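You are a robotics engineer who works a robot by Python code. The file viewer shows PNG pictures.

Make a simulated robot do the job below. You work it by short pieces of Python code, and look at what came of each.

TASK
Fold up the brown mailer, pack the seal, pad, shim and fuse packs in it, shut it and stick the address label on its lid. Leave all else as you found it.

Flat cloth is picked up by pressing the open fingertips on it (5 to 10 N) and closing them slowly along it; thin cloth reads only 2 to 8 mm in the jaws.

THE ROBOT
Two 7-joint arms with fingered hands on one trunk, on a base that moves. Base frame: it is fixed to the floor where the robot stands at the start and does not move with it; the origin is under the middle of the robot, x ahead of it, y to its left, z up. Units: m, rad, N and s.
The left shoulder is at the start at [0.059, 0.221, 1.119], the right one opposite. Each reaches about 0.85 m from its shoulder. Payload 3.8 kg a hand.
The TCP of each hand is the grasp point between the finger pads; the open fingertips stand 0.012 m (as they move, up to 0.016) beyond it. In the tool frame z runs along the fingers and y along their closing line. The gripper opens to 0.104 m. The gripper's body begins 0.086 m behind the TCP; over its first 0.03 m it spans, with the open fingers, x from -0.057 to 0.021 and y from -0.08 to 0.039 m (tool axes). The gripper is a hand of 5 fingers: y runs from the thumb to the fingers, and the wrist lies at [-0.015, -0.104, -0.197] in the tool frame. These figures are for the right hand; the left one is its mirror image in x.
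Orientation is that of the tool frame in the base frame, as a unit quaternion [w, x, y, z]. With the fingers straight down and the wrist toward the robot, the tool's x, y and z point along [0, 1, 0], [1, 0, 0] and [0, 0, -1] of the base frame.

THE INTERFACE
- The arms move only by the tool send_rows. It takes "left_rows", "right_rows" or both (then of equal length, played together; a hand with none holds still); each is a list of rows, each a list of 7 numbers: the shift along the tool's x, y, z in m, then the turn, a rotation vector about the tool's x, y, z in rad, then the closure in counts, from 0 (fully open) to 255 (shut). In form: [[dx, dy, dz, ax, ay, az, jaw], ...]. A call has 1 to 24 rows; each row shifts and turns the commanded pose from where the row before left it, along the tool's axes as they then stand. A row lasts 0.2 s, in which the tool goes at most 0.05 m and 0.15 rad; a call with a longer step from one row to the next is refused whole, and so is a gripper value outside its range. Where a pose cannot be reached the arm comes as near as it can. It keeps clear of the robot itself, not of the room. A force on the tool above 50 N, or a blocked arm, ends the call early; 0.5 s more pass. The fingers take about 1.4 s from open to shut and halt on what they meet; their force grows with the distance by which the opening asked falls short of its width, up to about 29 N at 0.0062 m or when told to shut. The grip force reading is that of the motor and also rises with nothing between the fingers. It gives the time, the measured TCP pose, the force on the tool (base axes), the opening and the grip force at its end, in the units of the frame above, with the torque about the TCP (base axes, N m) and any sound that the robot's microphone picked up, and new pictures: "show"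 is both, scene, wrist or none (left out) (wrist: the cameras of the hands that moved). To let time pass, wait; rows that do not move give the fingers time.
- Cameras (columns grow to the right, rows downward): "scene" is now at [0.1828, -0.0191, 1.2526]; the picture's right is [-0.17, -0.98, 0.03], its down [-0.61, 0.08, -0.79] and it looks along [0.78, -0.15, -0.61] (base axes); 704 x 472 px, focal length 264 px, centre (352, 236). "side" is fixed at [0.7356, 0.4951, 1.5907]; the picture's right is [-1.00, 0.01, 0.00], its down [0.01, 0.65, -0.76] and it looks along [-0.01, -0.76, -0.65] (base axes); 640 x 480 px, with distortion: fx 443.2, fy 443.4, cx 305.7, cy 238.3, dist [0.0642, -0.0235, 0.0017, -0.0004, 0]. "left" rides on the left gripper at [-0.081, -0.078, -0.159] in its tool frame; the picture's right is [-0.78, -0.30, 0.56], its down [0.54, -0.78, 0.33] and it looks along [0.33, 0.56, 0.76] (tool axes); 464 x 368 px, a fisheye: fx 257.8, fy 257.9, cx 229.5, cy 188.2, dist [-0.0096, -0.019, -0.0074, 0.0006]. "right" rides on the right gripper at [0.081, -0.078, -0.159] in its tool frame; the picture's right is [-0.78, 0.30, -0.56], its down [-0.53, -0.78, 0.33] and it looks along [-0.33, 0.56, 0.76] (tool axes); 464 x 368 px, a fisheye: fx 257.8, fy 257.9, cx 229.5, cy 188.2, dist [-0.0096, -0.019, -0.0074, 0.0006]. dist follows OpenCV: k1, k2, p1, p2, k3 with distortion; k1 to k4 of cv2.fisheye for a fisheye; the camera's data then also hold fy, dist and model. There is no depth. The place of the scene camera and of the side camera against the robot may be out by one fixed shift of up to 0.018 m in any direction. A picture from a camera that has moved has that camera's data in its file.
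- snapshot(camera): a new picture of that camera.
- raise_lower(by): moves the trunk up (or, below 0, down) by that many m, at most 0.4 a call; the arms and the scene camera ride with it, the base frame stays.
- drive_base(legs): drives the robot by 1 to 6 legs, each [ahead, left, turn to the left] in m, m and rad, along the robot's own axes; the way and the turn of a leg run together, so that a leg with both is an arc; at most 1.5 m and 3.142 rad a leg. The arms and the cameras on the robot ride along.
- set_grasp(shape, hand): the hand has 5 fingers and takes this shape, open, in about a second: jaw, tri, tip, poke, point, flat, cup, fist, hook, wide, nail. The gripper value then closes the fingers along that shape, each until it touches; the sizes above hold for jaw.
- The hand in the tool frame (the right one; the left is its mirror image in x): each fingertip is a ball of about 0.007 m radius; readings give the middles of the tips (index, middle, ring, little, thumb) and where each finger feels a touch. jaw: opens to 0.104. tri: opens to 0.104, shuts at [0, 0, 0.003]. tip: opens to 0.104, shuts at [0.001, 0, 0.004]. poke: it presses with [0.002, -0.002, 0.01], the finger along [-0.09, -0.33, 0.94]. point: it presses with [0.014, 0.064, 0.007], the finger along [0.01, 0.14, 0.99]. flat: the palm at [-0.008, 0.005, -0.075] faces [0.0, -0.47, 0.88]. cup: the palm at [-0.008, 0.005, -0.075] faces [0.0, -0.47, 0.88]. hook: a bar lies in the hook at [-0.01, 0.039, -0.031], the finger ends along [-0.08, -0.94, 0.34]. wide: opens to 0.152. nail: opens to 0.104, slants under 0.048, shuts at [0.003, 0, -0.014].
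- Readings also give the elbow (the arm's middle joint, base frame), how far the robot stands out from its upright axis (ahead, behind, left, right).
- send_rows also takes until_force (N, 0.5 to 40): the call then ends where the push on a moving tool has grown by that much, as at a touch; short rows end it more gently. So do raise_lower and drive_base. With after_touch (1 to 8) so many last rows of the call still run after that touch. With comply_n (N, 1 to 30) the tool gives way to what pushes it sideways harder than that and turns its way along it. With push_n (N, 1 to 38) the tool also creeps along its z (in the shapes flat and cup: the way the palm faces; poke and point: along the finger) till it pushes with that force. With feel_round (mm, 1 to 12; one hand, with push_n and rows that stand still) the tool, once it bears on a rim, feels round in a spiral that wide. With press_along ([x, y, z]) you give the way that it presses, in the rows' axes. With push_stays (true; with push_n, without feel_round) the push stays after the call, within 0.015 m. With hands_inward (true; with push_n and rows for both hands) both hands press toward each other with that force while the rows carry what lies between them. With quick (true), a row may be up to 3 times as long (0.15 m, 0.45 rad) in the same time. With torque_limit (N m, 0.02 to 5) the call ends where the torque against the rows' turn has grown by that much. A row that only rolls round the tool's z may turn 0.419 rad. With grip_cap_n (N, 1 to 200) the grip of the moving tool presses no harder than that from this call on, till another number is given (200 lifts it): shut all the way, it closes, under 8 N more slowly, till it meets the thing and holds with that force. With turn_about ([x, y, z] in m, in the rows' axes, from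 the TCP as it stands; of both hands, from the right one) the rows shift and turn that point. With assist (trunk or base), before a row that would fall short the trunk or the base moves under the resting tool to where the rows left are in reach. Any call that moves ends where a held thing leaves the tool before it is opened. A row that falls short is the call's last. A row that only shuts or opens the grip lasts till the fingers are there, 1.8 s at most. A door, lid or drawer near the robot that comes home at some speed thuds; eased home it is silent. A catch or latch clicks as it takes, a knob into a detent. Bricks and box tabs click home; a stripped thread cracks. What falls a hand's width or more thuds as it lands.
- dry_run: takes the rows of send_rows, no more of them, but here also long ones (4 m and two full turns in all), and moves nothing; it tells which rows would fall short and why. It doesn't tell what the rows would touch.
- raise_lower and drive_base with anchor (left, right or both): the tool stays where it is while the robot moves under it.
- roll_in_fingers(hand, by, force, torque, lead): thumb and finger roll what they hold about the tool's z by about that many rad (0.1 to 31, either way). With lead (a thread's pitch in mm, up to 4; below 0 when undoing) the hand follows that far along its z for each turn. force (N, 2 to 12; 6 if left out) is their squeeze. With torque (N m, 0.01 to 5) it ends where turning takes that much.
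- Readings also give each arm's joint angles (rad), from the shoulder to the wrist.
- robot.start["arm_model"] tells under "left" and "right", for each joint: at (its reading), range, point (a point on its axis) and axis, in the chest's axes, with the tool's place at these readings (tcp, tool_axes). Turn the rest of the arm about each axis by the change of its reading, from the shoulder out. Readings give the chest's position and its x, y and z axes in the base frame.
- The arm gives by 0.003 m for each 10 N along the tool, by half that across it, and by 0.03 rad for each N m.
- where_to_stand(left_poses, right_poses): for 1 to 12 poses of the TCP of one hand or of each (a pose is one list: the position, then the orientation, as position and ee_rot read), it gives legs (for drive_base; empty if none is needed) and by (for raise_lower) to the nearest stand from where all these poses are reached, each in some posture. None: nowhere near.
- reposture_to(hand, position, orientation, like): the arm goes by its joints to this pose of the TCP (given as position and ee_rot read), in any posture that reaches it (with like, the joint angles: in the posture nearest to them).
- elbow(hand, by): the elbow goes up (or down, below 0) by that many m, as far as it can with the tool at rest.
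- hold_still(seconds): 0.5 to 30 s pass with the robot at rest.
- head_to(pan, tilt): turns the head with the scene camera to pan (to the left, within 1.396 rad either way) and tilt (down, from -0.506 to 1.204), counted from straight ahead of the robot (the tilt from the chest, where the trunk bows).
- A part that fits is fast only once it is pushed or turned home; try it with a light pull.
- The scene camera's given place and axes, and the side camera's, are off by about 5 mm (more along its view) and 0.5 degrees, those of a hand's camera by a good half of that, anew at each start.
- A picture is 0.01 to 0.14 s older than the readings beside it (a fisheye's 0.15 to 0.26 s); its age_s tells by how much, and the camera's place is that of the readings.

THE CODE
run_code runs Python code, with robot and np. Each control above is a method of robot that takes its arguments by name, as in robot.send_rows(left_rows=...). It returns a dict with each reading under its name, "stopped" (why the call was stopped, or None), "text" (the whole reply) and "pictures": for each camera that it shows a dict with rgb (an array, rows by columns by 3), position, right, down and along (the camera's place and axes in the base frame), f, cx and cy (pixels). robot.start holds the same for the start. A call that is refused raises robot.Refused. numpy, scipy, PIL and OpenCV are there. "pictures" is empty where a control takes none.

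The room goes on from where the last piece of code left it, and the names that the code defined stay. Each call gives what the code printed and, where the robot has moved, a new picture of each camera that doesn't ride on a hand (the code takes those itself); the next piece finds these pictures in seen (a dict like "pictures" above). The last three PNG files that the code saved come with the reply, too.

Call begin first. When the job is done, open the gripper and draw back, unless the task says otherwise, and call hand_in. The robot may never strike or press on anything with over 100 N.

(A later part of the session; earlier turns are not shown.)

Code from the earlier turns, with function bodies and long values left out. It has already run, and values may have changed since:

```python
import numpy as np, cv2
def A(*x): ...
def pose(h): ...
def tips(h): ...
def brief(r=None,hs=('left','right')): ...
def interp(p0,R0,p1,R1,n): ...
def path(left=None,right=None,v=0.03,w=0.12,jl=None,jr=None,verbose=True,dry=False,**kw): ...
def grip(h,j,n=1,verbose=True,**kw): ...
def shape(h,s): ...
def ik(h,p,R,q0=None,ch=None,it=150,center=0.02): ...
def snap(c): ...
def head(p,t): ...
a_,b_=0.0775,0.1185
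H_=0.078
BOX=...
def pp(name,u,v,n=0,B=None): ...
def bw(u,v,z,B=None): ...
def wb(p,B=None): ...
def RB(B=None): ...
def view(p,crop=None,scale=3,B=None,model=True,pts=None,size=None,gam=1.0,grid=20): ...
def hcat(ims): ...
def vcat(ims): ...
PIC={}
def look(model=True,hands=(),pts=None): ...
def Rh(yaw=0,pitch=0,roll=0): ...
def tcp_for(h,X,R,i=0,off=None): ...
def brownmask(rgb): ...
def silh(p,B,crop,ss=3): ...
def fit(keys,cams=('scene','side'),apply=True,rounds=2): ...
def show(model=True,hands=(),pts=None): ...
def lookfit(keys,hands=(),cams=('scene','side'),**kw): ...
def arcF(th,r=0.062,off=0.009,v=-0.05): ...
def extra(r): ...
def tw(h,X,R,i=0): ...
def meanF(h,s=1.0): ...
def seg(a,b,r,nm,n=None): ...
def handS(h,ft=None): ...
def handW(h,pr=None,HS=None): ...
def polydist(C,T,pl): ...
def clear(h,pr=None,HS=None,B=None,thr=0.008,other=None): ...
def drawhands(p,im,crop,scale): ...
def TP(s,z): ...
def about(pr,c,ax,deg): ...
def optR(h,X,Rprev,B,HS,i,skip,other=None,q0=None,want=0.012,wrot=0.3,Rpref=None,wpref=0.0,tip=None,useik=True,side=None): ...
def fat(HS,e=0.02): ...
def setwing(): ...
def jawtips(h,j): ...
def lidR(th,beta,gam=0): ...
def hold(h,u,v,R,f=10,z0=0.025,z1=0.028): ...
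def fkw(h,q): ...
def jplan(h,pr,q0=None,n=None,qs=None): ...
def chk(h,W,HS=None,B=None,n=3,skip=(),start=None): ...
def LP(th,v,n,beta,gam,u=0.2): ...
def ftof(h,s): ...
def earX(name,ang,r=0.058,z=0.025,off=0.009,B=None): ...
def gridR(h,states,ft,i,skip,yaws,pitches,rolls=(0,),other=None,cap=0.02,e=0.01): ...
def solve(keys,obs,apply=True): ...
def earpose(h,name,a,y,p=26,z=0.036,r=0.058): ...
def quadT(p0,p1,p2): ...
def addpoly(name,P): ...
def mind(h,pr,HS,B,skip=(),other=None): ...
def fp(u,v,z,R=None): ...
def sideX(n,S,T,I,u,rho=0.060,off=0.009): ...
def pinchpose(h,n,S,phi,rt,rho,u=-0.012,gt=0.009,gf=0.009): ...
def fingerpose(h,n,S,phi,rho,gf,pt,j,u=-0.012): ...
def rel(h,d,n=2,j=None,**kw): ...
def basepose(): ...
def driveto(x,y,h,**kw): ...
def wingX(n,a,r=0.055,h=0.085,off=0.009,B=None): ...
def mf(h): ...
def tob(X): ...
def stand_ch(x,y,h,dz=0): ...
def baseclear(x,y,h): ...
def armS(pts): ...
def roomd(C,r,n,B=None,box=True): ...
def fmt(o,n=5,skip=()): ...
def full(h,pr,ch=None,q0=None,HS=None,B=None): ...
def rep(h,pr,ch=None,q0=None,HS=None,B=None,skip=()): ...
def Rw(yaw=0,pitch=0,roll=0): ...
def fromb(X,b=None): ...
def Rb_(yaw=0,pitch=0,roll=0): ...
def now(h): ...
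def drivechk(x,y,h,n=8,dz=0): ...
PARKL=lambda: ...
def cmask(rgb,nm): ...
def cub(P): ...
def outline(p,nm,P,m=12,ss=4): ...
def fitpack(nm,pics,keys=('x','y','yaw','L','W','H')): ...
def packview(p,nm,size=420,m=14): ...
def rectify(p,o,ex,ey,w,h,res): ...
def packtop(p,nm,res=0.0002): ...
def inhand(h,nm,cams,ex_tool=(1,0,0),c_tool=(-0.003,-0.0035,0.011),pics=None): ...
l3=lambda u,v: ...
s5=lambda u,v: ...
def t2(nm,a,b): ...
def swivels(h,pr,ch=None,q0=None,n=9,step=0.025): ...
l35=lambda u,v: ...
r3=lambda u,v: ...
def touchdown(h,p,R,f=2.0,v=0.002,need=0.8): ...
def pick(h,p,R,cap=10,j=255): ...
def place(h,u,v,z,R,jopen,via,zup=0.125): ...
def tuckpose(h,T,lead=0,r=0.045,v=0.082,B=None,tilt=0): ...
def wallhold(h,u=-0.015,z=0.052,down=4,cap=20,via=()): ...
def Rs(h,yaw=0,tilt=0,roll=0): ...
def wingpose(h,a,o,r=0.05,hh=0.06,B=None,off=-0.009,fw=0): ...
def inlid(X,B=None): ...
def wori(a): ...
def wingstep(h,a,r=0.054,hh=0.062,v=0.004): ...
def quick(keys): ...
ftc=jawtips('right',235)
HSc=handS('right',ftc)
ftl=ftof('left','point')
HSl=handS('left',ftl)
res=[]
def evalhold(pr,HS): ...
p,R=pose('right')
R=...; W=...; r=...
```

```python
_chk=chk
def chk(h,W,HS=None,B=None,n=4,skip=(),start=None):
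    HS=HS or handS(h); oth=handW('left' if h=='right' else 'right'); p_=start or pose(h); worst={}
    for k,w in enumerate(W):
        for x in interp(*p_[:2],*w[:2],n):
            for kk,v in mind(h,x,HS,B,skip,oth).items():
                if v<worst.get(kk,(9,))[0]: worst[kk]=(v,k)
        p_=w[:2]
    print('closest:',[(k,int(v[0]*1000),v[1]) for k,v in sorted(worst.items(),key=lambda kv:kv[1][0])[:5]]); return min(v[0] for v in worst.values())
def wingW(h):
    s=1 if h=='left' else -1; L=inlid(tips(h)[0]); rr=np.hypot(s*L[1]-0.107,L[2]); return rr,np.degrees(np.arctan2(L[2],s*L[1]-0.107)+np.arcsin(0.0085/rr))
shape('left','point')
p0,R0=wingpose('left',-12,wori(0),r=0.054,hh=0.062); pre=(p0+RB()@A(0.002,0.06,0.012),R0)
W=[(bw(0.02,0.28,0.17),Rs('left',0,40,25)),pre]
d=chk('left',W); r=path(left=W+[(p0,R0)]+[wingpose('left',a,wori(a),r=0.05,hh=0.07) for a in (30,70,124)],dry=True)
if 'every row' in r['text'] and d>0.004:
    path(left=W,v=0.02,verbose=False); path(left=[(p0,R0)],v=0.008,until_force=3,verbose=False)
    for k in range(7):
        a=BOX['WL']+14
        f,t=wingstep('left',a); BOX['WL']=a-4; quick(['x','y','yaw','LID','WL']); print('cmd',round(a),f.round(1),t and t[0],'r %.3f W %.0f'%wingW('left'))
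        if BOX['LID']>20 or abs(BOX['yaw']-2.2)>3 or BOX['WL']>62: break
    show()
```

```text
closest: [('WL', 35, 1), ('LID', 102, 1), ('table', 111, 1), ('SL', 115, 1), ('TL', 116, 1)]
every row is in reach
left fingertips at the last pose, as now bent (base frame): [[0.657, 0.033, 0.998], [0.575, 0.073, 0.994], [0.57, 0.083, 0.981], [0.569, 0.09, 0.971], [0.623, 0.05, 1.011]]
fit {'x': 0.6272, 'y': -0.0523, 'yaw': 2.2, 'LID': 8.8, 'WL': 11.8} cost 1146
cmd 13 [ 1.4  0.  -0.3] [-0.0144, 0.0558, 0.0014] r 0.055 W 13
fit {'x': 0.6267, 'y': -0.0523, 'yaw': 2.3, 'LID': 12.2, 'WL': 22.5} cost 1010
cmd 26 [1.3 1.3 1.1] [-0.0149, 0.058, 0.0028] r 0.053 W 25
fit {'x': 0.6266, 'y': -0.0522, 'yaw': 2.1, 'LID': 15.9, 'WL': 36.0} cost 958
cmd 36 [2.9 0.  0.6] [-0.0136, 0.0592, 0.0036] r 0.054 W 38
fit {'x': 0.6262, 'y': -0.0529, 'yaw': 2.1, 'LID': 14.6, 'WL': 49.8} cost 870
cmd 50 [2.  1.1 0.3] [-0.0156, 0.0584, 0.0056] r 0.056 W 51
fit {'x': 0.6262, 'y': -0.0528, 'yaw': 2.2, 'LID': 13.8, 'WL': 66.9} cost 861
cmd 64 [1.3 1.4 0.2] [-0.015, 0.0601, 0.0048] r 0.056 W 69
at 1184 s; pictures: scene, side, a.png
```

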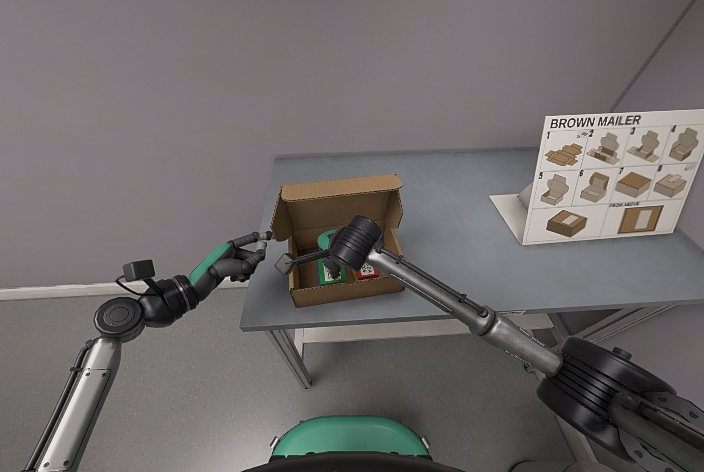

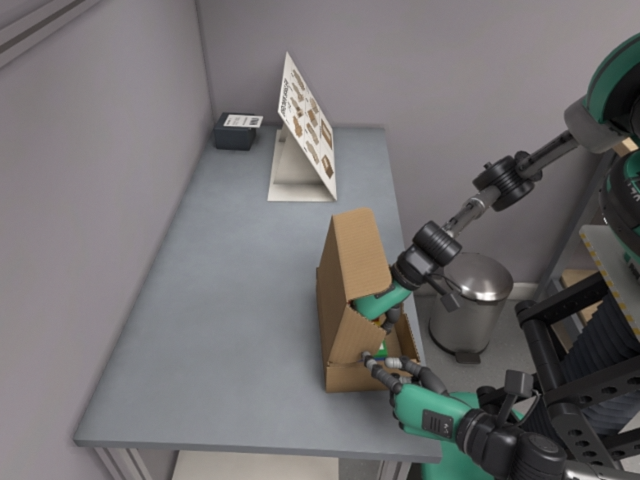

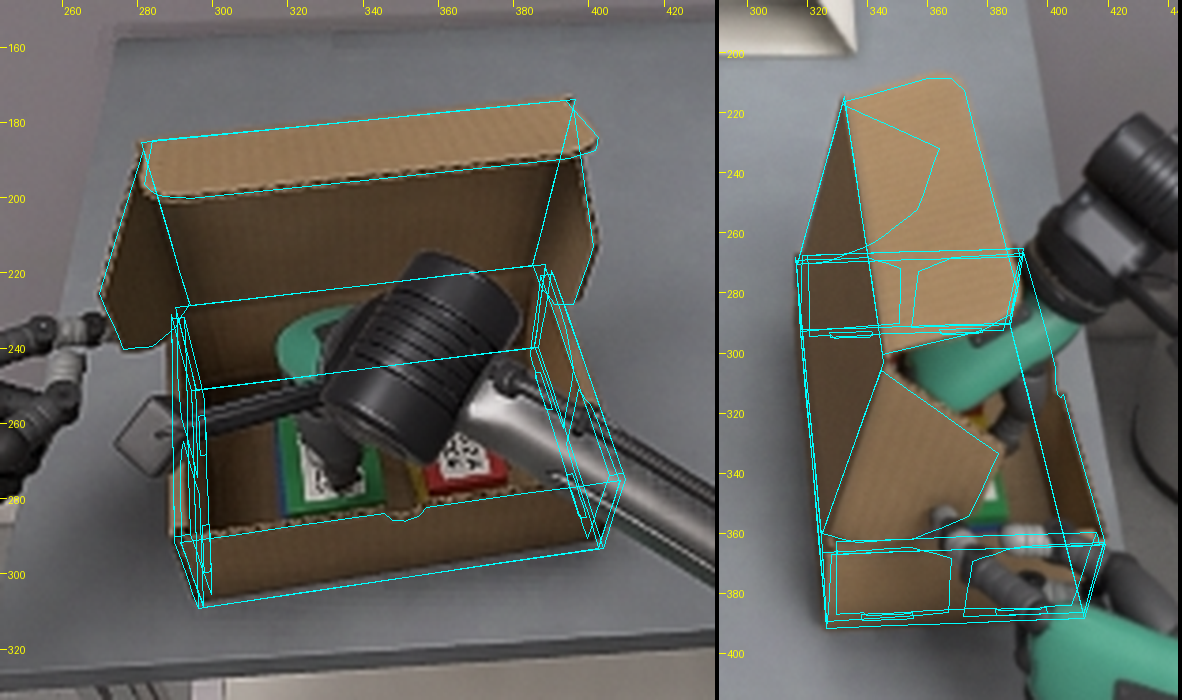

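```python
for a,rr in ((78,0.048),(88,0.045),(98,0.043),(107,0.043),(115,0.043),(121,0.043),(125,0.043)):
    w=wingpose('left',a,wori(a),r=rr,hh=0.072); o=mind('left',w,handS('left'),None,(),handW('right'))['other']
    if o<0.012: print('other hand',o); break
    f,t=wingstep('left',a,r=rr,hh=0.072); BOX['WL']=a; quick(['x','y','yaw','LID']); r_,W_=wingW('left'); print('cmd',a,f.round(1),t and [x is not None for x in t],'r %.3f W %.0f'%(r_,W_),'other %.3f'%o)
    if abs(BOX['yaw']-2.2)>3 or np.linalg.norm(f)>6 or W_>123.5 or not t: break
W=[wingpose('left',a,wori(a),r=0.045,hh=0.075) for a in (110,95,80)]
path(left=W,v=0.004,verbose=False)
p,R=pose('left'); path(left=[(p+RB()@A(-0.015,0.05,0.01),R)],v=0.015,verbose=False)
BOX['WL']=92
for c in ('scene','side','left','right'): PIC[c]=snap(c)
fit(['x','y','yaw','LID','WL','WR']); show(hands=('left','right'))
```

```text
fit {'x': 0.6264, 'y': -0.0529, 'yaw': 2.2, 'LID': 9.0} cost 843
cmd 78 [ 0.9  1.9 -0.6] [True, False, False, False, False] r 0.059 W 81 other 0.055
fit {'x': 0.6269, 'y': -0.0532, 'yaw': 2.1, 'LID': 2.8} cost 927
cmd 88 [-0.4  1.8 -0. ] [True, False, False, False, False] r 0.057 W 90 other 0.048
fit {'x': 0.6265, 'y': -0.0522, 'yaw': 2.4, 'LID': 1.4} cost 853
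cmd 98 [-0.9  1.3 -0.9] [True, False, False, False, False] r 0.049 W 100 other 0.046
fit {'x': 0.6262, 'y': -0.0526, 'yaw': 2.4, 'LID': 1.0} cost 808
cmd 107 [-1.3  1.5 -0.6] [True, False, False, False, False] r 0.048 W 108 other 0.043
fit {'x': 0.6263, 'y': -0.0527, 'yaw': 2.5, 'LID': 0.3} cost 796
cmd 115 [-1.7  1.6 -0.5] [True, False, False, False, False] r 0.048 W 115 other 0.039
fit {'x': 0.6266, 'y': -0.0525, 'yaw': 2.4, 'LID': 0.9} cost 782
cmd 121 [-0.8  2.4 -0.4] [True, False, False, False, False] r 0.047 W 121 other 0.036
fit {'x': 0.6261, 'y': -0.0528, 'yaw': 2.4, 'LID': 0.8} cost 758
cmd 125 [-1.1  1.8  0. ] [True, False, False, False, False] r 0.046 W 126 other 0.035
fit {'x': 0.6263, 'y': -0.0525, 'yaw': 2.2, 'LID': 3.9, 'WL': 92.5, 'WR': 90.6} cost 1000
at 1199 s; pictures: scene, side, a.png, b.png
```

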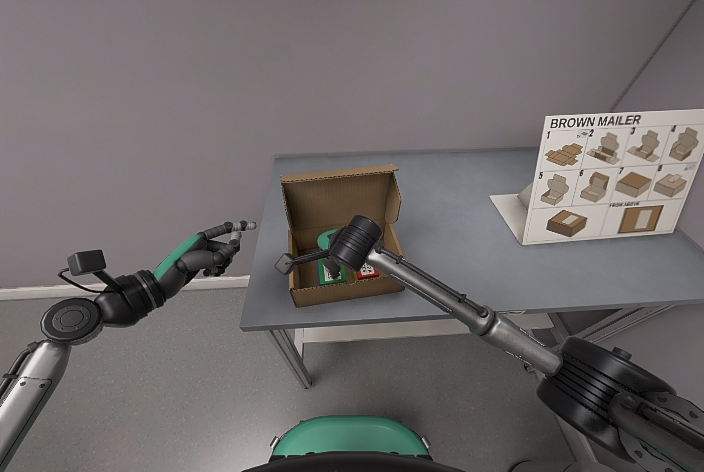

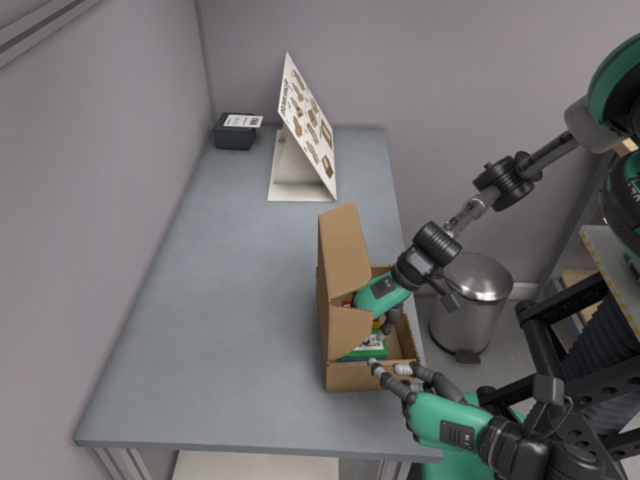

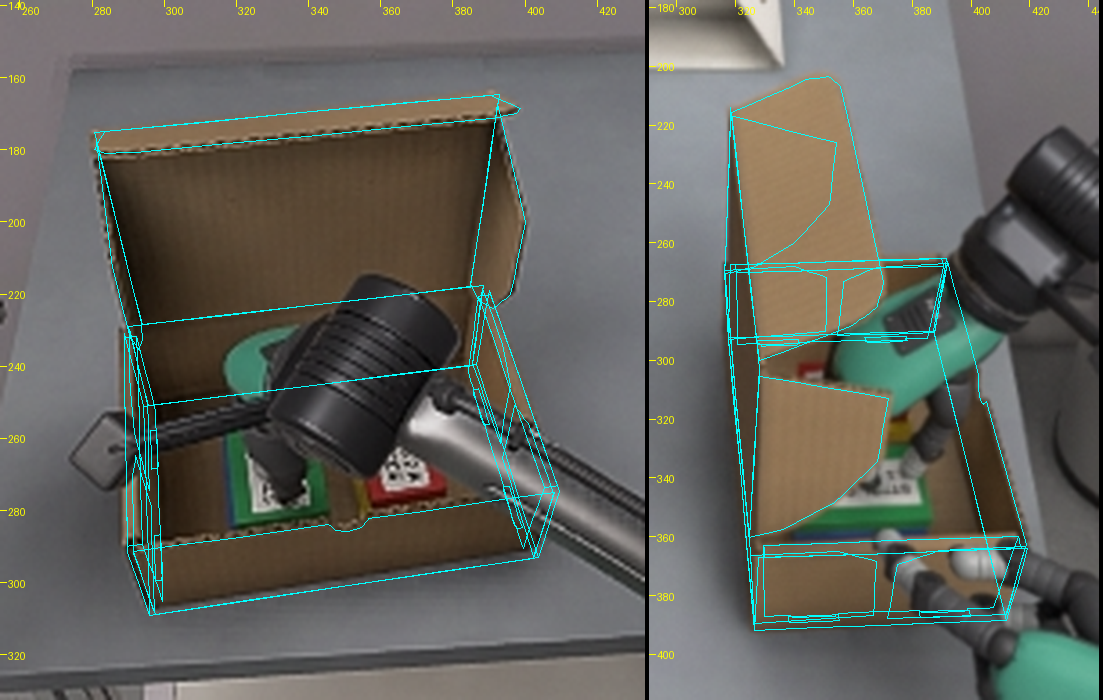

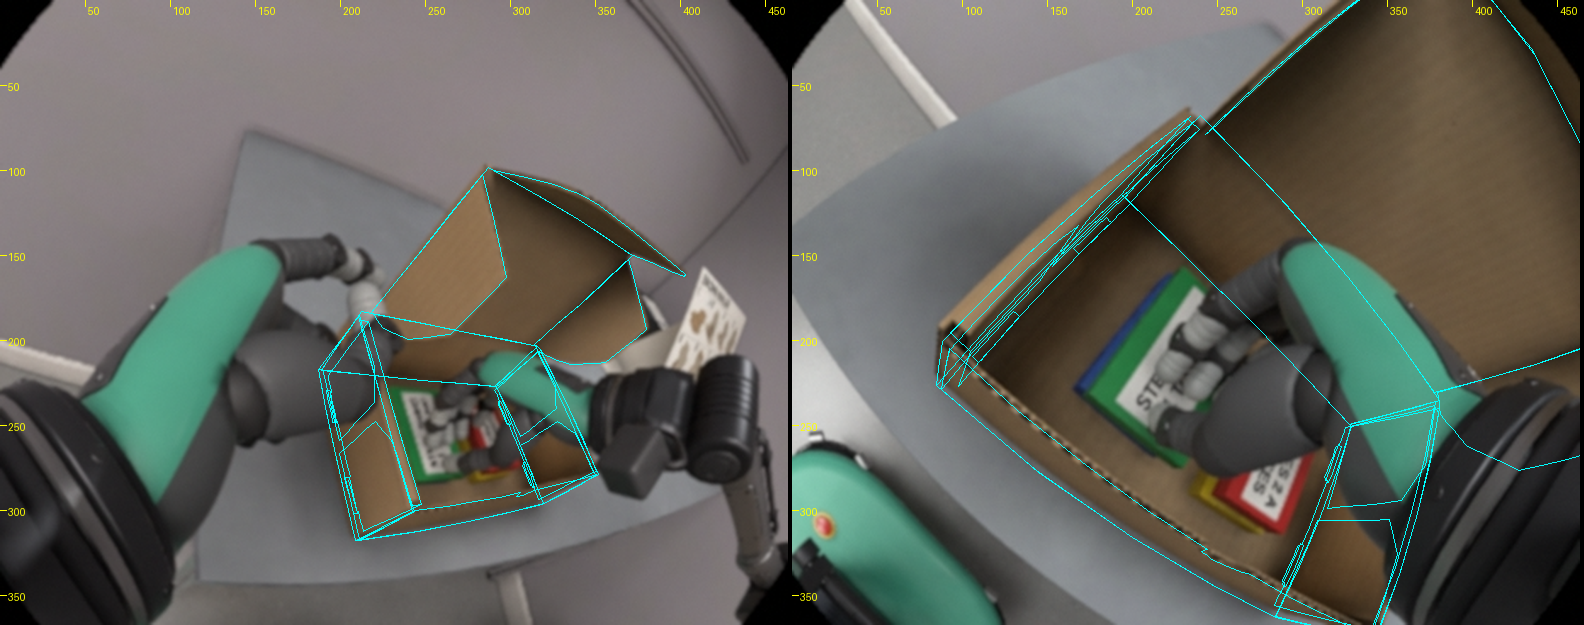

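```python
p,R=pose('left'); path(left=[(p+RB()@A(-0.01,0.08,0.02),R)],v=0.02,verbose=False)
p,R=pose('right')
W=[(p+A(0,0,0.06),R),(p+RB()@A(-0.05,-0.02,0.075),R),(bw(-0.085,-0.06,0.15),Rh(25,15))]
d=chk('right',W); r=path(right=W,dry=True)
if 'every row' in r['text'] and d>0.004: path(right=W[:1],v=0.012); path(right=W[1:],v=0.015)
def lidB(th,T): return dict(BOX,LID=180-BOX['B']-th,TUCK=T)
def ph1(th,T,pt,j=60,r=0.018,off=0.0085,v=0.0):
    B=lidB(th,T); R=Rh(0,pt); ftj=jawtips('right',j); X=pp('TUCK',a_+H_+0.15+r,v,-off,B); return (X-R@(ftj[1]*A(0,1,1)),R,j),B,handS('right',ftj)
q=None
for th,T,pt in ((90,62,20),(75,68,20),(60,70,20),(45,70,20),(30,70,20)):
    w,B,HS=ph1(th,T,pt); s=ik('right',*w[:2],q0=q); q=s[0]; print(th,clear('right',w[:2],HS,B,thr=0.012),q.round(2),round(s[3],2))
```

```text
closest: [('F', 19, 1), ('base', 35, 0), ('WL', 37, 0), ('LID', 37, 0), ('B', 37, 0)]
every row is in reach
right fingertips at the last pose, as now bent (base frame): [[0.551, -0.107, 0.992], [0.559, -0.122, 0.993], [0.566, -0.136, 0.996], [0.572, -0.151, 1.008], [0.534, -0.123, 0.988]]
R [ 0.6079 -0.0218  0.9375] err [-0.0006 -0.0036 -0.0098] ang 0.9 F [0.9, 1.0, 0.1] gap 0.0092 gf 0.1
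R [ 0.5439 -0.1159  1.0005] err [ 0.0002 -0.0002 -0.0005] ang 0.5 F [0.2, -0.2, 0.5] gap 0.0092 gf 0.0
90 LID:idx3 10,mid3 10 | TUCK:idx3 -2,mid3 -1,ring3 1 | other:cam-thumb2 220 [ 0.72  0.35 -0.92  2.11  0.04 -1.55  0.88] 0.4
75 LID:mid3 10,idx3 11 | TUCK:idx3 -2,mid3 -1,ring3 2 | other:cam-thumb2 229 [ 0.65  0.4  -0.96  2.26 -0.02 -1.61  0.92] 0.26
60 LID:mid3 10,idx3 11 | TUCK:idx3 -2,mid3 -1,ring3 2 | other:idx3-idx3 231 [ 0.41  0.37 -0.92  2.36 -0.2  -1.6   0.82] 0.15
45 LID:mid3 9,idx3 10,mid2 10 | TUCK:idx3 -1,mid3 -1,ring3 2 | other:idx2-idx3 233 [ 0.08  0.28 -0.85  2.42 -0.42 -1.47  0.66] 0.09
30 LID:mid3 6,mid2 6,idx3 8 | TUCK:idx3 -1,mid3 -1,ring3 2 | other:idx2-idx3 238 [-0.11  0.3  -0.84  2.42 -0.54 -1.33  0.67] 0.09
at 1205 s; pictures: scene, side
```

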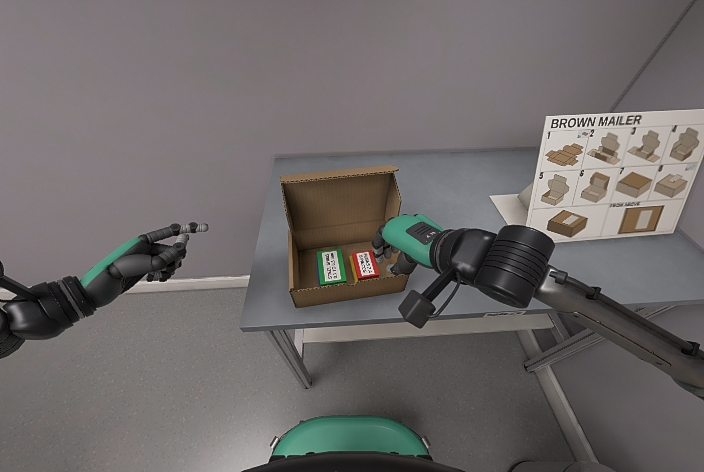

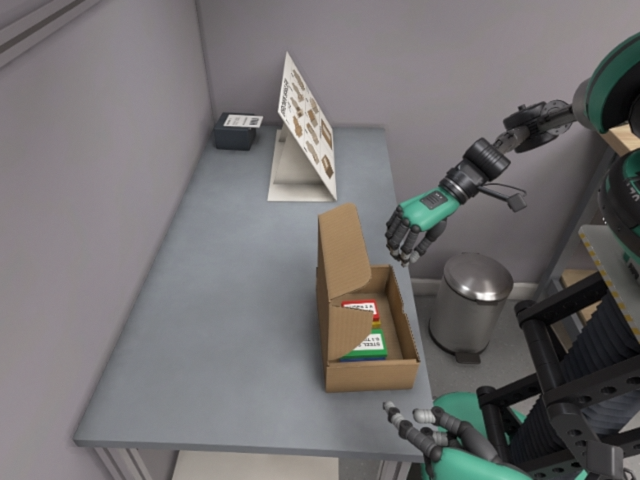

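```python
def ph2(th,T,rt=0.045,hf=0.028,gt=0.0085,gf=0.0085,v=0.0):
    B=lidB(th,T); Xt=wb(pp('TUCK',a_+H_+0.15+rt,v,-gt,B)); Xf=wb(pp('LID',a_+H_+0.15-hf,v,-gf,B))
    du=Xf[0]-Xt[0]; dz=Xf[2]-Xt[2]; d=np.hypot(du,dz); pt=np.degrees(np.arctan2(dz,du)); j=float(np.clip((0.119-d)/0.000405,0,255))
    R=Rh(0,pt); ftj=jawtips('right',j); return (bw(*Xt)-R@ftj[4],R,j),B,handS('right',ftj),pt
for th,T in ((60,62),(50,75),(40,90),(32,103),(22,103)):
    w,B,HS,pt=ph2(th,T); print(th,T,'pitch %.0f j %.0f'%(pt,w[2]),clear('right',w[:2],HS,B,thr=0.008))
ftl=ftof('left','point'); HSl=handS('left',ftl); best=[]
for yaw in (-80,-90,-100):
  for pt in (20,35):
    for rl in (-15,0,15):
        R=Rh(yaw,pt,rl); pr=(bw(0.0905,0.04,0.04)-R@ftl[0],R)
        d=[mind('left',pr,HSl,lidB(th,T),(('B','idx3'),),handW('right',ph2(th,T)[0][:2],ph2(th,T)[2])) for th,T in ((60,62),(30,103))]
        best.append((min((int(v*1000),k) for m in d for k,v in m.items()),yaw,pt,rl,wb(pr[0]+R@A(0.015,-0.104,-0.197)).round(2).tolist()))
for x in sorted(best,reverse=True)[:8]: print(x)
```

```text
60 62 pitch -22 j 116 LID:idx3 -3,mid3 -2,ring3 1 | TUCK:thumb3 -1 | other:idx3-idx3 228
50 75 pitch -4 j 123 LID:idx3 -3,mid3 -2,ring3 1 | TUCK:thumb3 -1 | other:cam-thumb2 213
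40 90 pitch 16 j 134 LID:idx3 -3,mid3 -2,ring3 0 | TUCK:thumb3 -1 | other:cam-thumb2 206
32 103 pitch 32 j 145 LID:idx3 -2,mid3 -2,ring3 0 | TUCK:thumb3 -1 | other:cam-thumb2 213
22 103 pitch 42 j 145 LID:idx3 -2,mid3 -2,ring3 0 | TUCK:thumb3 -1 | other:cam-thumb2 226
((4, 'B'), -100, 20, -15, [0.19, 0.25, 0.15])
((3, 'B'), -100, 35, -15, [0.18, 0.28, 0.09])
((0, 'B'), -100, 35, 0, [0.16, 0.28, 0.1])
((0, 'B'), -100, 20, 0, [0.16, 0.26, 0.16])
((-2, 'B'), -90, 20, -15, [0.15, 0.27, 0.15])
((-3, 'B'), -90, 35, 0, [0.12, 0.29, 0.1])
((-4, 'B'), -90, 20, 0, [0.12, 0.27, 0.16])
((-5, 'B'), -90, 35, -15, [0.14, 0.29, 0.09])
at 1205 s; pictures: none, as the robot has not moved
```

```python
Rbk=Rh(-92,20,-10); BK=(bw(0.093,0.045,0.04)-Rbk@ftl[0],Rbk); print(clear('left',BK,HSl,lidB(60,62)))
for S in ((0.18,-0.03,-0.40),(0.16,-0.03,-0.40),(0.17,-0.02,-0.5)):
    ch_=stand_ch(*S); o=[]
    for w in (ph1(90,62,15)[0],ph1(30,70,15)[0],ph2(60,62)[0],ph2(32,103)[0],ph2(22,103)[0],(bw(-0.06,0,0.09),Rh(0,10))):
        s=ik('right',*w[:2],ch=ch_); o.append((round(s[1],3),round(s[3],2)))
    s=ik('left',*BK,ch=ch_); print(S,baseclear(*S),'\n  R',np.array(o).tolist(),'L',round(s[1],3),round(s[3],2),s[0].round(2))
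```

```text
B:thumb3 1,thumb2 1,idx3 4 | eBL:thumb2 4,thumb3 7 | SL:thumb2 8 | other:idx2-idx2 194
(0.18, -0.03, -0.4) {'bin': 0.282, 'pedal': 0.222, 'legL': 0.07, 'shelf': 0.169, 'rack': 0.495, 'table': 0.153} 
  R [[0.0, 0.52], [0.0, 0.27], [0.0, 0.39], [0.0, 0.45], [0.0, 0.51], [0.0, 0.55]] L 0.0 0.63 [ 0.38  0.67 -0.19  1.11  1.71 -1.38 -1.39]
(0.16, -0.03, -0.4) {'bin': 0.276, 'pedal': 0.216, 'legL': 0.089, 'shelf': 0.189, 'rack': 0.482, 'table': 0.173} 
  R [[0.0, 0.5], [0.0, 0.33], [0.0, 0.34], [0.0, 0.51], [0.0, 0.57], [0.0, 0.55]] L 0.0 0.6 [ 0.48  0.64 -0.23  0.98  1.7  -1.41 -1.44]
(0.17, -0.02, -0.5) {'bin': 0.28, 'pedal': 0.22, 'legL': 0.074, 'shelf': 0.17, 'rack': 0.481, 'table': 0.155} 
  R [[0.0, 0.45], [0.0, 0.33], [0.0, 0.26], [0.0, 0.52], [0.0, 0.57], [0.0, 0.53]] L 0.0 0.64 [ 0.25  0.71 -0.05  1.17  1.72 -1.36 -1.38]
at 1205 s; pictures: none, as the robot has not moved
```

```python
W=[(bw(-0.04,0.40,0.17),Rh(-70,25,0))]; r=path(left=W,dry=True)
if 'every row' in r['text']: path(left=W,v=0.03,verbose=False)
S6=(0.17,-0.03,-0.40)
if drivechk(*S6)>0.025:
    driveto(*S6); head(0.3,0.8)
    quick(['x','y','yaw','LID','TUCK'])
    th0=180-BOX['B']-BOX['LID']; w,B,HS=ph1(th0,BOX['TUCK'],15,off=0.02,v=0.01)
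    W=[(bw(-0.10,-0.08,0.27),Rh(10,15),60),(w[0]+RB()@A(-0.035,0,0.035),w[1],60),w]
    d=chk('right',W,HS=HS); r=path(right=W,dry=True)
    if 'every row' in r['text'] and d>0.004: path(right=W,v=0.02)
    look()
```

```text
every row is in reach
left fingertips at the last pose, as now bent (base frame): [[0.579, 0.289, 1.048], [0.568, 0.378, 1.07], [0.58, 0.388, 1.075], [0.59, 0.394, 1.078], [0.56, 0.323, 1.059]]
drive: arms WR/r.lit1 48, F/r.thumb3 58, SR/r.mid3 61, IR/r.mid3 62, TUCK/r.palm 72, WL/l.idx3 81, LID/l.idx2 96, SL | base {'bin': 0.279, 'pedal': 0.219, 'legL': 0.08, 'shelf': 0.179, 'rack': 0.488, 'table': 0.163}
leg [ 0.0014 -0.024 ] -0.277
base [0.1729, -0.0307, -0.398] [0.429, 0.378, 0.622, 0.505]
fit {'x': 0.6269, 'y': -0.0523, 'yaw': 2.2, 'LID': 4.2, 'TUCK': 59.7} cost 1093
closest: [('TUCK', 9, 2), ('LID', 17, 2), ('WR', 76, 0), ('WL', 87, 2), ('SR', 102, 0)]
every row is in reach
right fingertips at the last pose, as now bent (base frame): [[0.666, -0.034, 1.096], [0.666, -0.051, 1.097], [0.667, -0.067, 1.1], [0.666, -0.083, 1.112], [0.644, -0.041, 1.091]]
R [ 0.655  -0.0395  1.0962] err [ 0.0002  0.0017 -0.0014] ang 0.4 F [0.2, 0.5, 0.0] gap 0.0785 gf 0.0
at 1216 s; pictures: scene, side, a.png
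```

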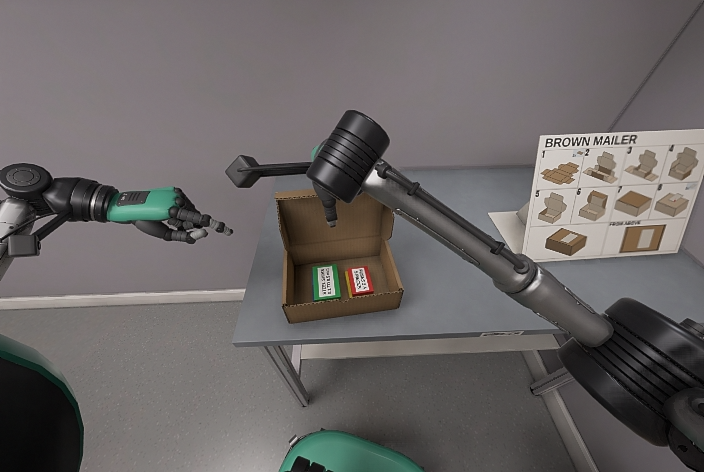

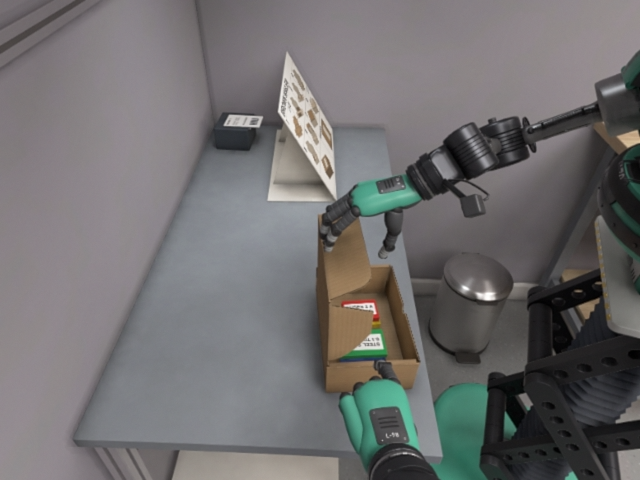

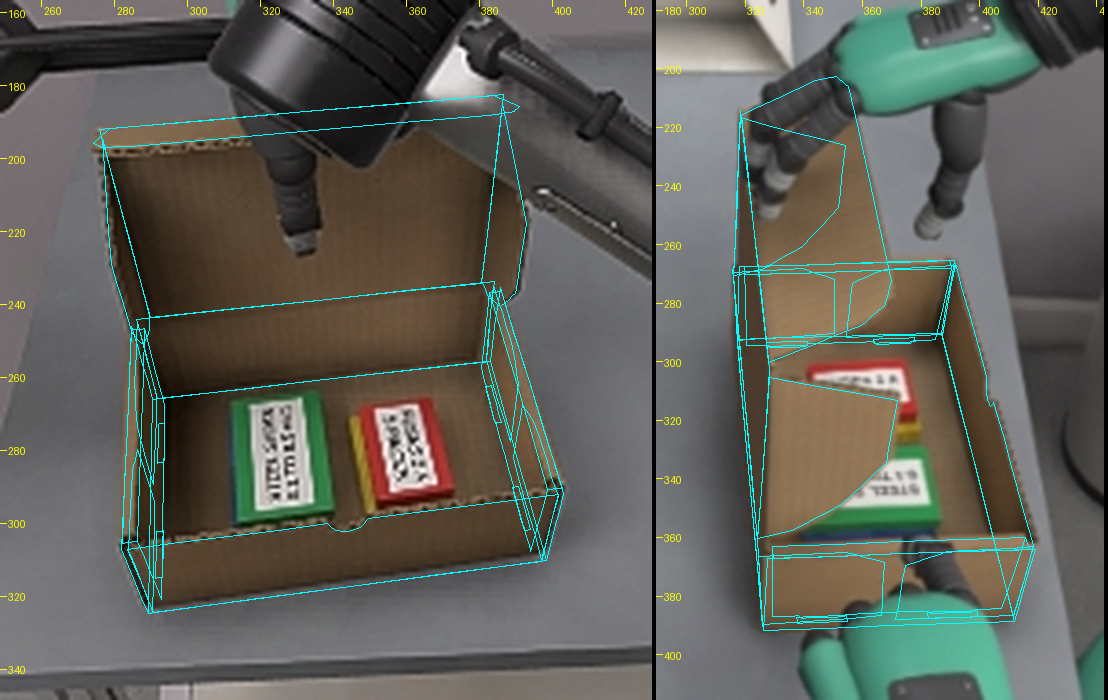

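```python
import inspect, os, time
import dis
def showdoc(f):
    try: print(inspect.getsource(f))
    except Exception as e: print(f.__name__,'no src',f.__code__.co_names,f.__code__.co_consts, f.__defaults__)
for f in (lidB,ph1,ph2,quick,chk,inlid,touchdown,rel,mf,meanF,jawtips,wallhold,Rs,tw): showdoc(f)
look(hands=('left','right'))
brief()
for th in (89,80,70,60,50,40,30):
    o=ph1(th,68,15,v=0.01); print(th,wb(o[0][0]),len(o),[type(x) for x in o])
```

```text
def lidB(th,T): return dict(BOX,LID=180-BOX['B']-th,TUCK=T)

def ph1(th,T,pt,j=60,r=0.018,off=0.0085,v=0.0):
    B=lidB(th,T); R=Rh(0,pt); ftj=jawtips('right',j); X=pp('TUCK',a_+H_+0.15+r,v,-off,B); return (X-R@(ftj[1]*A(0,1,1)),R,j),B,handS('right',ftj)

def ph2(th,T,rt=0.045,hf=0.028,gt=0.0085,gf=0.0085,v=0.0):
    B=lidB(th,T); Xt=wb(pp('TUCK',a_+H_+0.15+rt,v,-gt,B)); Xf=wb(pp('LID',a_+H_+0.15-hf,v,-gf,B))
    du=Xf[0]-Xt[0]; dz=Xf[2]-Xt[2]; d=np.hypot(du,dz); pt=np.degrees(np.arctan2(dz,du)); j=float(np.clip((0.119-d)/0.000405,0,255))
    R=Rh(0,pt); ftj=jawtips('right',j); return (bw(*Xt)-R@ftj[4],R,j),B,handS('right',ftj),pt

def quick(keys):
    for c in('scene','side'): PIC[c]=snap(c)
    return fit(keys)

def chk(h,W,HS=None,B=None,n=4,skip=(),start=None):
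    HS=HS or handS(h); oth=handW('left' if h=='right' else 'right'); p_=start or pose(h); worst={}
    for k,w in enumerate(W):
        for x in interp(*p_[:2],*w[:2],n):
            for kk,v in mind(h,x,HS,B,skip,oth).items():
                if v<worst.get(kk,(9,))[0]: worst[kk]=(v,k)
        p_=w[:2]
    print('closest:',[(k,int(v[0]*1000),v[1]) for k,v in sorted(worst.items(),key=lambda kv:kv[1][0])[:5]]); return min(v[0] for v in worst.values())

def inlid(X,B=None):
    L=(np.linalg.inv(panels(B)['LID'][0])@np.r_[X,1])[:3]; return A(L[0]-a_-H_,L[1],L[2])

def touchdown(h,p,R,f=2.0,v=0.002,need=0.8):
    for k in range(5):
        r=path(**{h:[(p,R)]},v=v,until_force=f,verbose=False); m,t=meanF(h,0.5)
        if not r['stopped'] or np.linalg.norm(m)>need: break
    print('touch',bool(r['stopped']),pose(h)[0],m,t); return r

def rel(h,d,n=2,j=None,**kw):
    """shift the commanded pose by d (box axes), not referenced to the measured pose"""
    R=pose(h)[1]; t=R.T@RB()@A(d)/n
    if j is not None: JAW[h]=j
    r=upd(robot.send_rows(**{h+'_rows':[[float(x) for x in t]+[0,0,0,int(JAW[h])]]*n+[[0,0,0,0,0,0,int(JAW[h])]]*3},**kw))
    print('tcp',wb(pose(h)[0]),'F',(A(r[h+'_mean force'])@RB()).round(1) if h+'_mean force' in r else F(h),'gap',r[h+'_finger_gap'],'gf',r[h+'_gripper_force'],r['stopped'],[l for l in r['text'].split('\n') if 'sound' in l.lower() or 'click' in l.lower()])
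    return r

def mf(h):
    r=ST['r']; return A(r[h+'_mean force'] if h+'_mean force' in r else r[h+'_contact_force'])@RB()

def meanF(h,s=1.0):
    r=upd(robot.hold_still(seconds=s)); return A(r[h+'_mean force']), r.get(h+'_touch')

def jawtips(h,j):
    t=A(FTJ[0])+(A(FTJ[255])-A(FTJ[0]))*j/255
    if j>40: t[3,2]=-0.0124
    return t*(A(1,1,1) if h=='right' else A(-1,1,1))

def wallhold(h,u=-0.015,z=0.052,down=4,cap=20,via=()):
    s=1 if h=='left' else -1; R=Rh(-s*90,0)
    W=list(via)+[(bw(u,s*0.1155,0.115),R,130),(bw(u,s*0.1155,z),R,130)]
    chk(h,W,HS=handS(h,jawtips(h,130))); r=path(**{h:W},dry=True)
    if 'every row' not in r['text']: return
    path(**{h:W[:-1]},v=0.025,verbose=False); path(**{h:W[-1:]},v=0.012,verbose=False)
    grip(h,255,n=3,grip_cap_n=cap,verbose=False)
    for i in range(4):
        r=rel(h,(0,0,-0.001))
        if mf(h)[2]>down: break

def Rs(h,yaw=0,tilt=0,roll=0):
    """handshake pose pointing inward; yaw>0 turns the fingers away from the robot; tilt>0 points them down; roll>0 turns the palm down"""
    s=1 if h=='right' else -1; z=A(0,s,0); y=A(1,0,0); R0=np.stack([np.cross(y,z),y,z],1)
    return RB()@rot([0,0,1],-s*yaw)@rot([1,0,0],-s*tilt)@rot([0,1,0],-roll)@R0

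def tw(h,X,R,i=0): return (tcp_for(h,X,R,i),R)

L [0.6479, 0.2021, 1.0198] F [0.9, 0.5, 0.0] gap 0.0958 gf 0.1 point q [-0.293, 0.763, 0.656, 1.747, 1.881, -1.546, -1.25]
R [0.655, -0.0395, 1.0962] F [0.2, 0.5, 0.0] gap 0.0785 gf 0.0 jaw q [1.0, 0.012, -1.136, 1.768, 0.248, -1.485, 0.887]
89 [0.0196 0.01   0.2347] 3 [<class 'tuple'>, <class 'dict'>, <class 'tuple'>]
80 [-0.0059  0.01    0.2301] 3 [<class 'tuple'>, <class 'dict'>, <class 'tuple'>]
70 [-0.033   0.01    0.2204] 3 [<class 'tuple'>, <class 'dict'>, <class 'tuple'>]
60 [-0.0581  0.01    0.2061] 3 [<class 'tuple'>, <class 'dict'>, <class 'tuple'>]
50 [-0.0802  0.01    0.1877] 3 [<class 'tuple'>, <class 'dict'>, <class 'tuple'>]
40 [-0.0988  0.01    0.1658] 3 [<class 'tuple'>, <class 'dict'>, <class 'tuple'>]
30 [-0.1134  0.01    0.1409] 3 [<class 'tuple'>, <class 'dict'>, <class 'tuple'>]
at 1216 s; pictures: a.png, b.png
```

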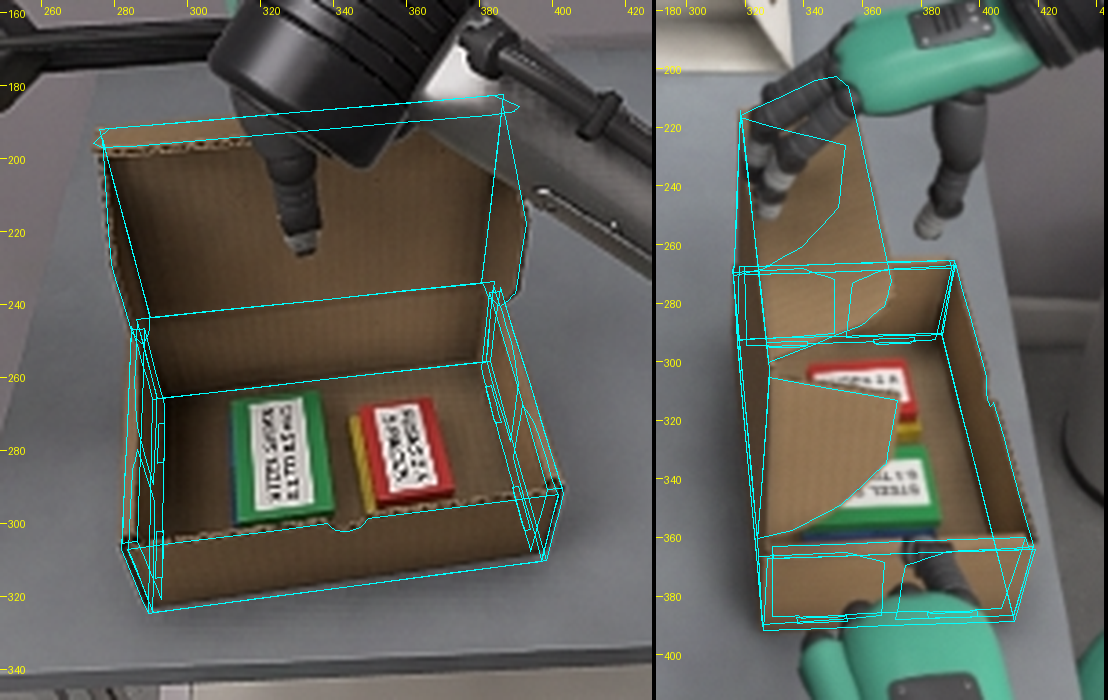

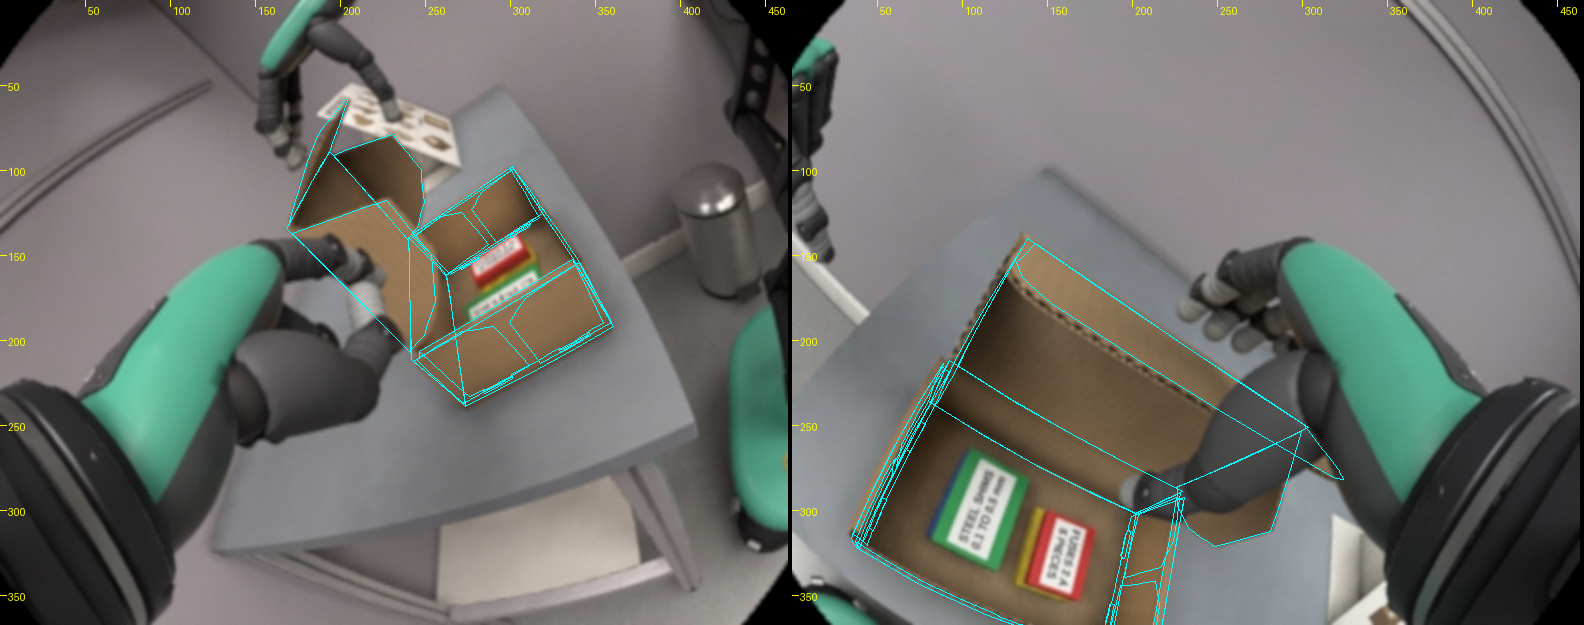

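```python
W=[ph1(th,T,15,v=0.01)[0] for th,T in ((89,62),(85,68),(80,68),(75,68))]
r=path(right=W,dry=True)
if 'every row' in r['text']:
    for w in W:
        r=path(right=[w],v=0.004,verbose=False); m,t=meanF('right',0.5); print(wb(pose('right')[0]),(m@RB()).round(1),t,r['stopped'])
    BOX['LID']=180-BOX['B']-75; BOX['TUCK']=66
    lookfit(['x','y','yaw','B','LID','TUCK'],hands=('left','right'))
```

```text
every row is in reach
right fingertips at the last pose, as now bent (base frame): [[0.653, -0.036, 1.086], [0.653, -0.053, 1.086], [0.654, -0.07, 1.089], [0.65, -0.085, 1.105], [0.561, -0.045, 1.062]]
[0.0212 0.0087 0.2374] [0.1 0.2 0.5] None None
[0.0077 0.0109 0.2338] [-0.2  0.   2.1] [[0.0055, 0.0445, 0.0094], [-0.0114, 0.0435, 0.0084], None, None, None] None
[-0.0056  0.011   0.2294] [-0.   0.7  3.1] [None, [-0.0107, 0.0485, 0.012], None, None, None] None
[-0.0202  0.0083  0.2255] [0.1 1.5 3.1] [None, [-0.011, 0.048, 0.0124], None, None, None] None
fit {'x': 0.6276, 'y': -0.0519, 'yaw': 2.4, 'B': 88.3, 'LID': 16.3, 'TUCK': 64.1} cost 1220
at 1222 s; pictures: scene, side, a.png, b.png
```

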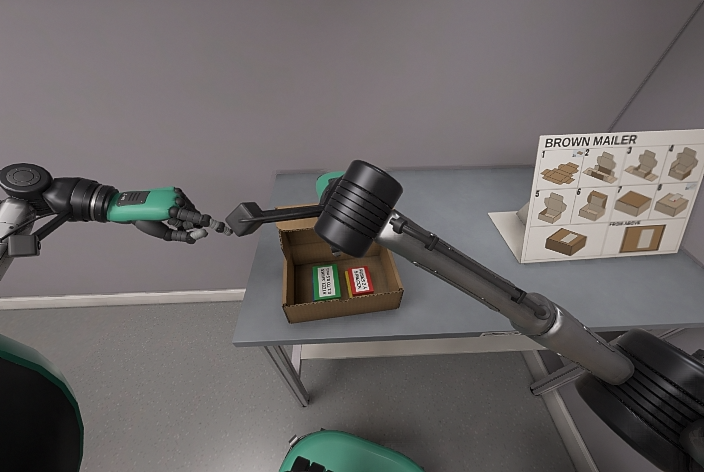

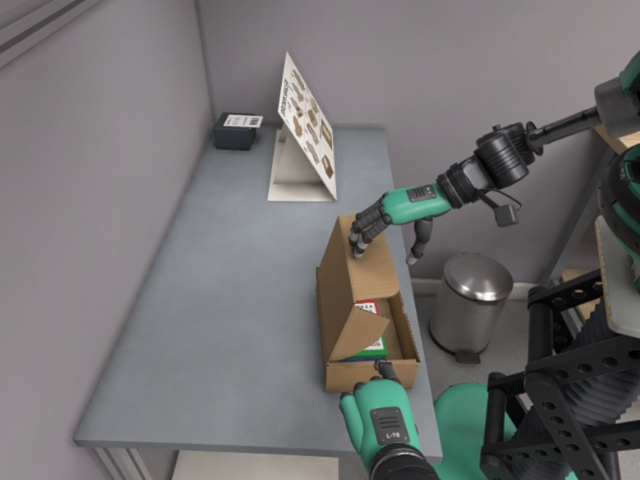

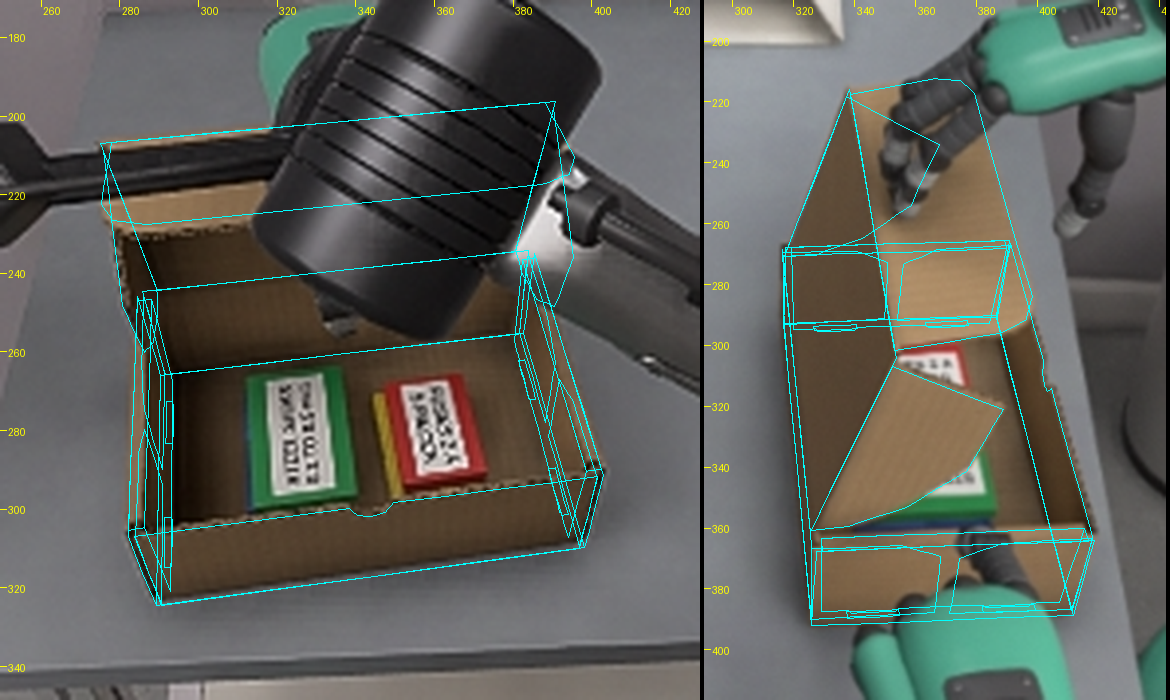

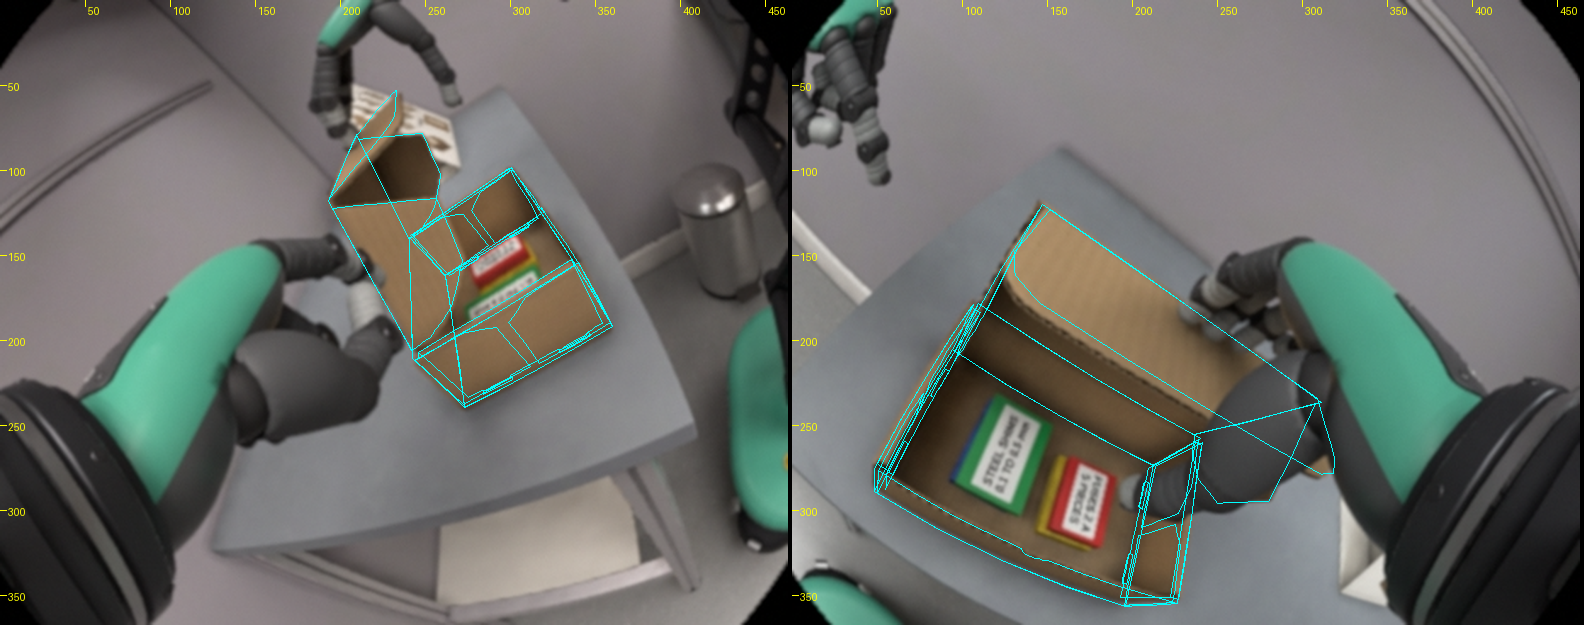

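```python
W=[ph1(th,68,15,v=0.01)[0] for th in (71,67,63,59)]
r=path(right=W,dry=True)
if 'every row' in r['text']:
    for w in W:
        r=path(right=[w],v=0.004,verbose=False); m,t=meanF('right',0.5); print(wb(pose('right')[0]),(m@RB()).round(1),t,r['stopped'])
        if np.linalg.norm(m)>7: break
    BOX['LID']=180-BOX['B']-60; BOX['TUCK']=65
    lookfit(['x','y','yaw','B','LID','TUCK'],hands=('left','right'))
```

```text
every row is in reach
right fingertips at the last pose, as now bent (base frame): [[0.611, -0.036, 1.064], [0.611, -0.053, 1.064], [0.612, -0.07, 1.067], [0.609, -0.086, 1.082], [0.519, -0.046, 1.041]]
[-0.0316  0.0108  0.2209] [ 0.  -0.7  2.9] [None, [-0.0112, 0.0465, 0.0115], None, None, None] None
[-0.0423  0.0109  0.219 ] [0.3 0.7 3. ] [None, [-0.0101, 0.0484, 0.0119], None, None, None] None
[-0.0553  0.0104  0.2098] [-0.2  0.5  2.7] [None, [-0.0092, 0.0473, 0.0117], None, None, None] None
[-0.0636  0.0096  0.2066] [ 0.4 -0.1  1.6] [None, [-0.0093, 0.048, 0.0121], None, None, None] None
fit {'x': 0.6276, 'y': -0.051, 'yaw': 2.6, 'B': 88.7, 'LID': 29.7, 'TUCK': 67.5} cost 622
at 1229 s; pictures: scene, side, a.png, b.png
```

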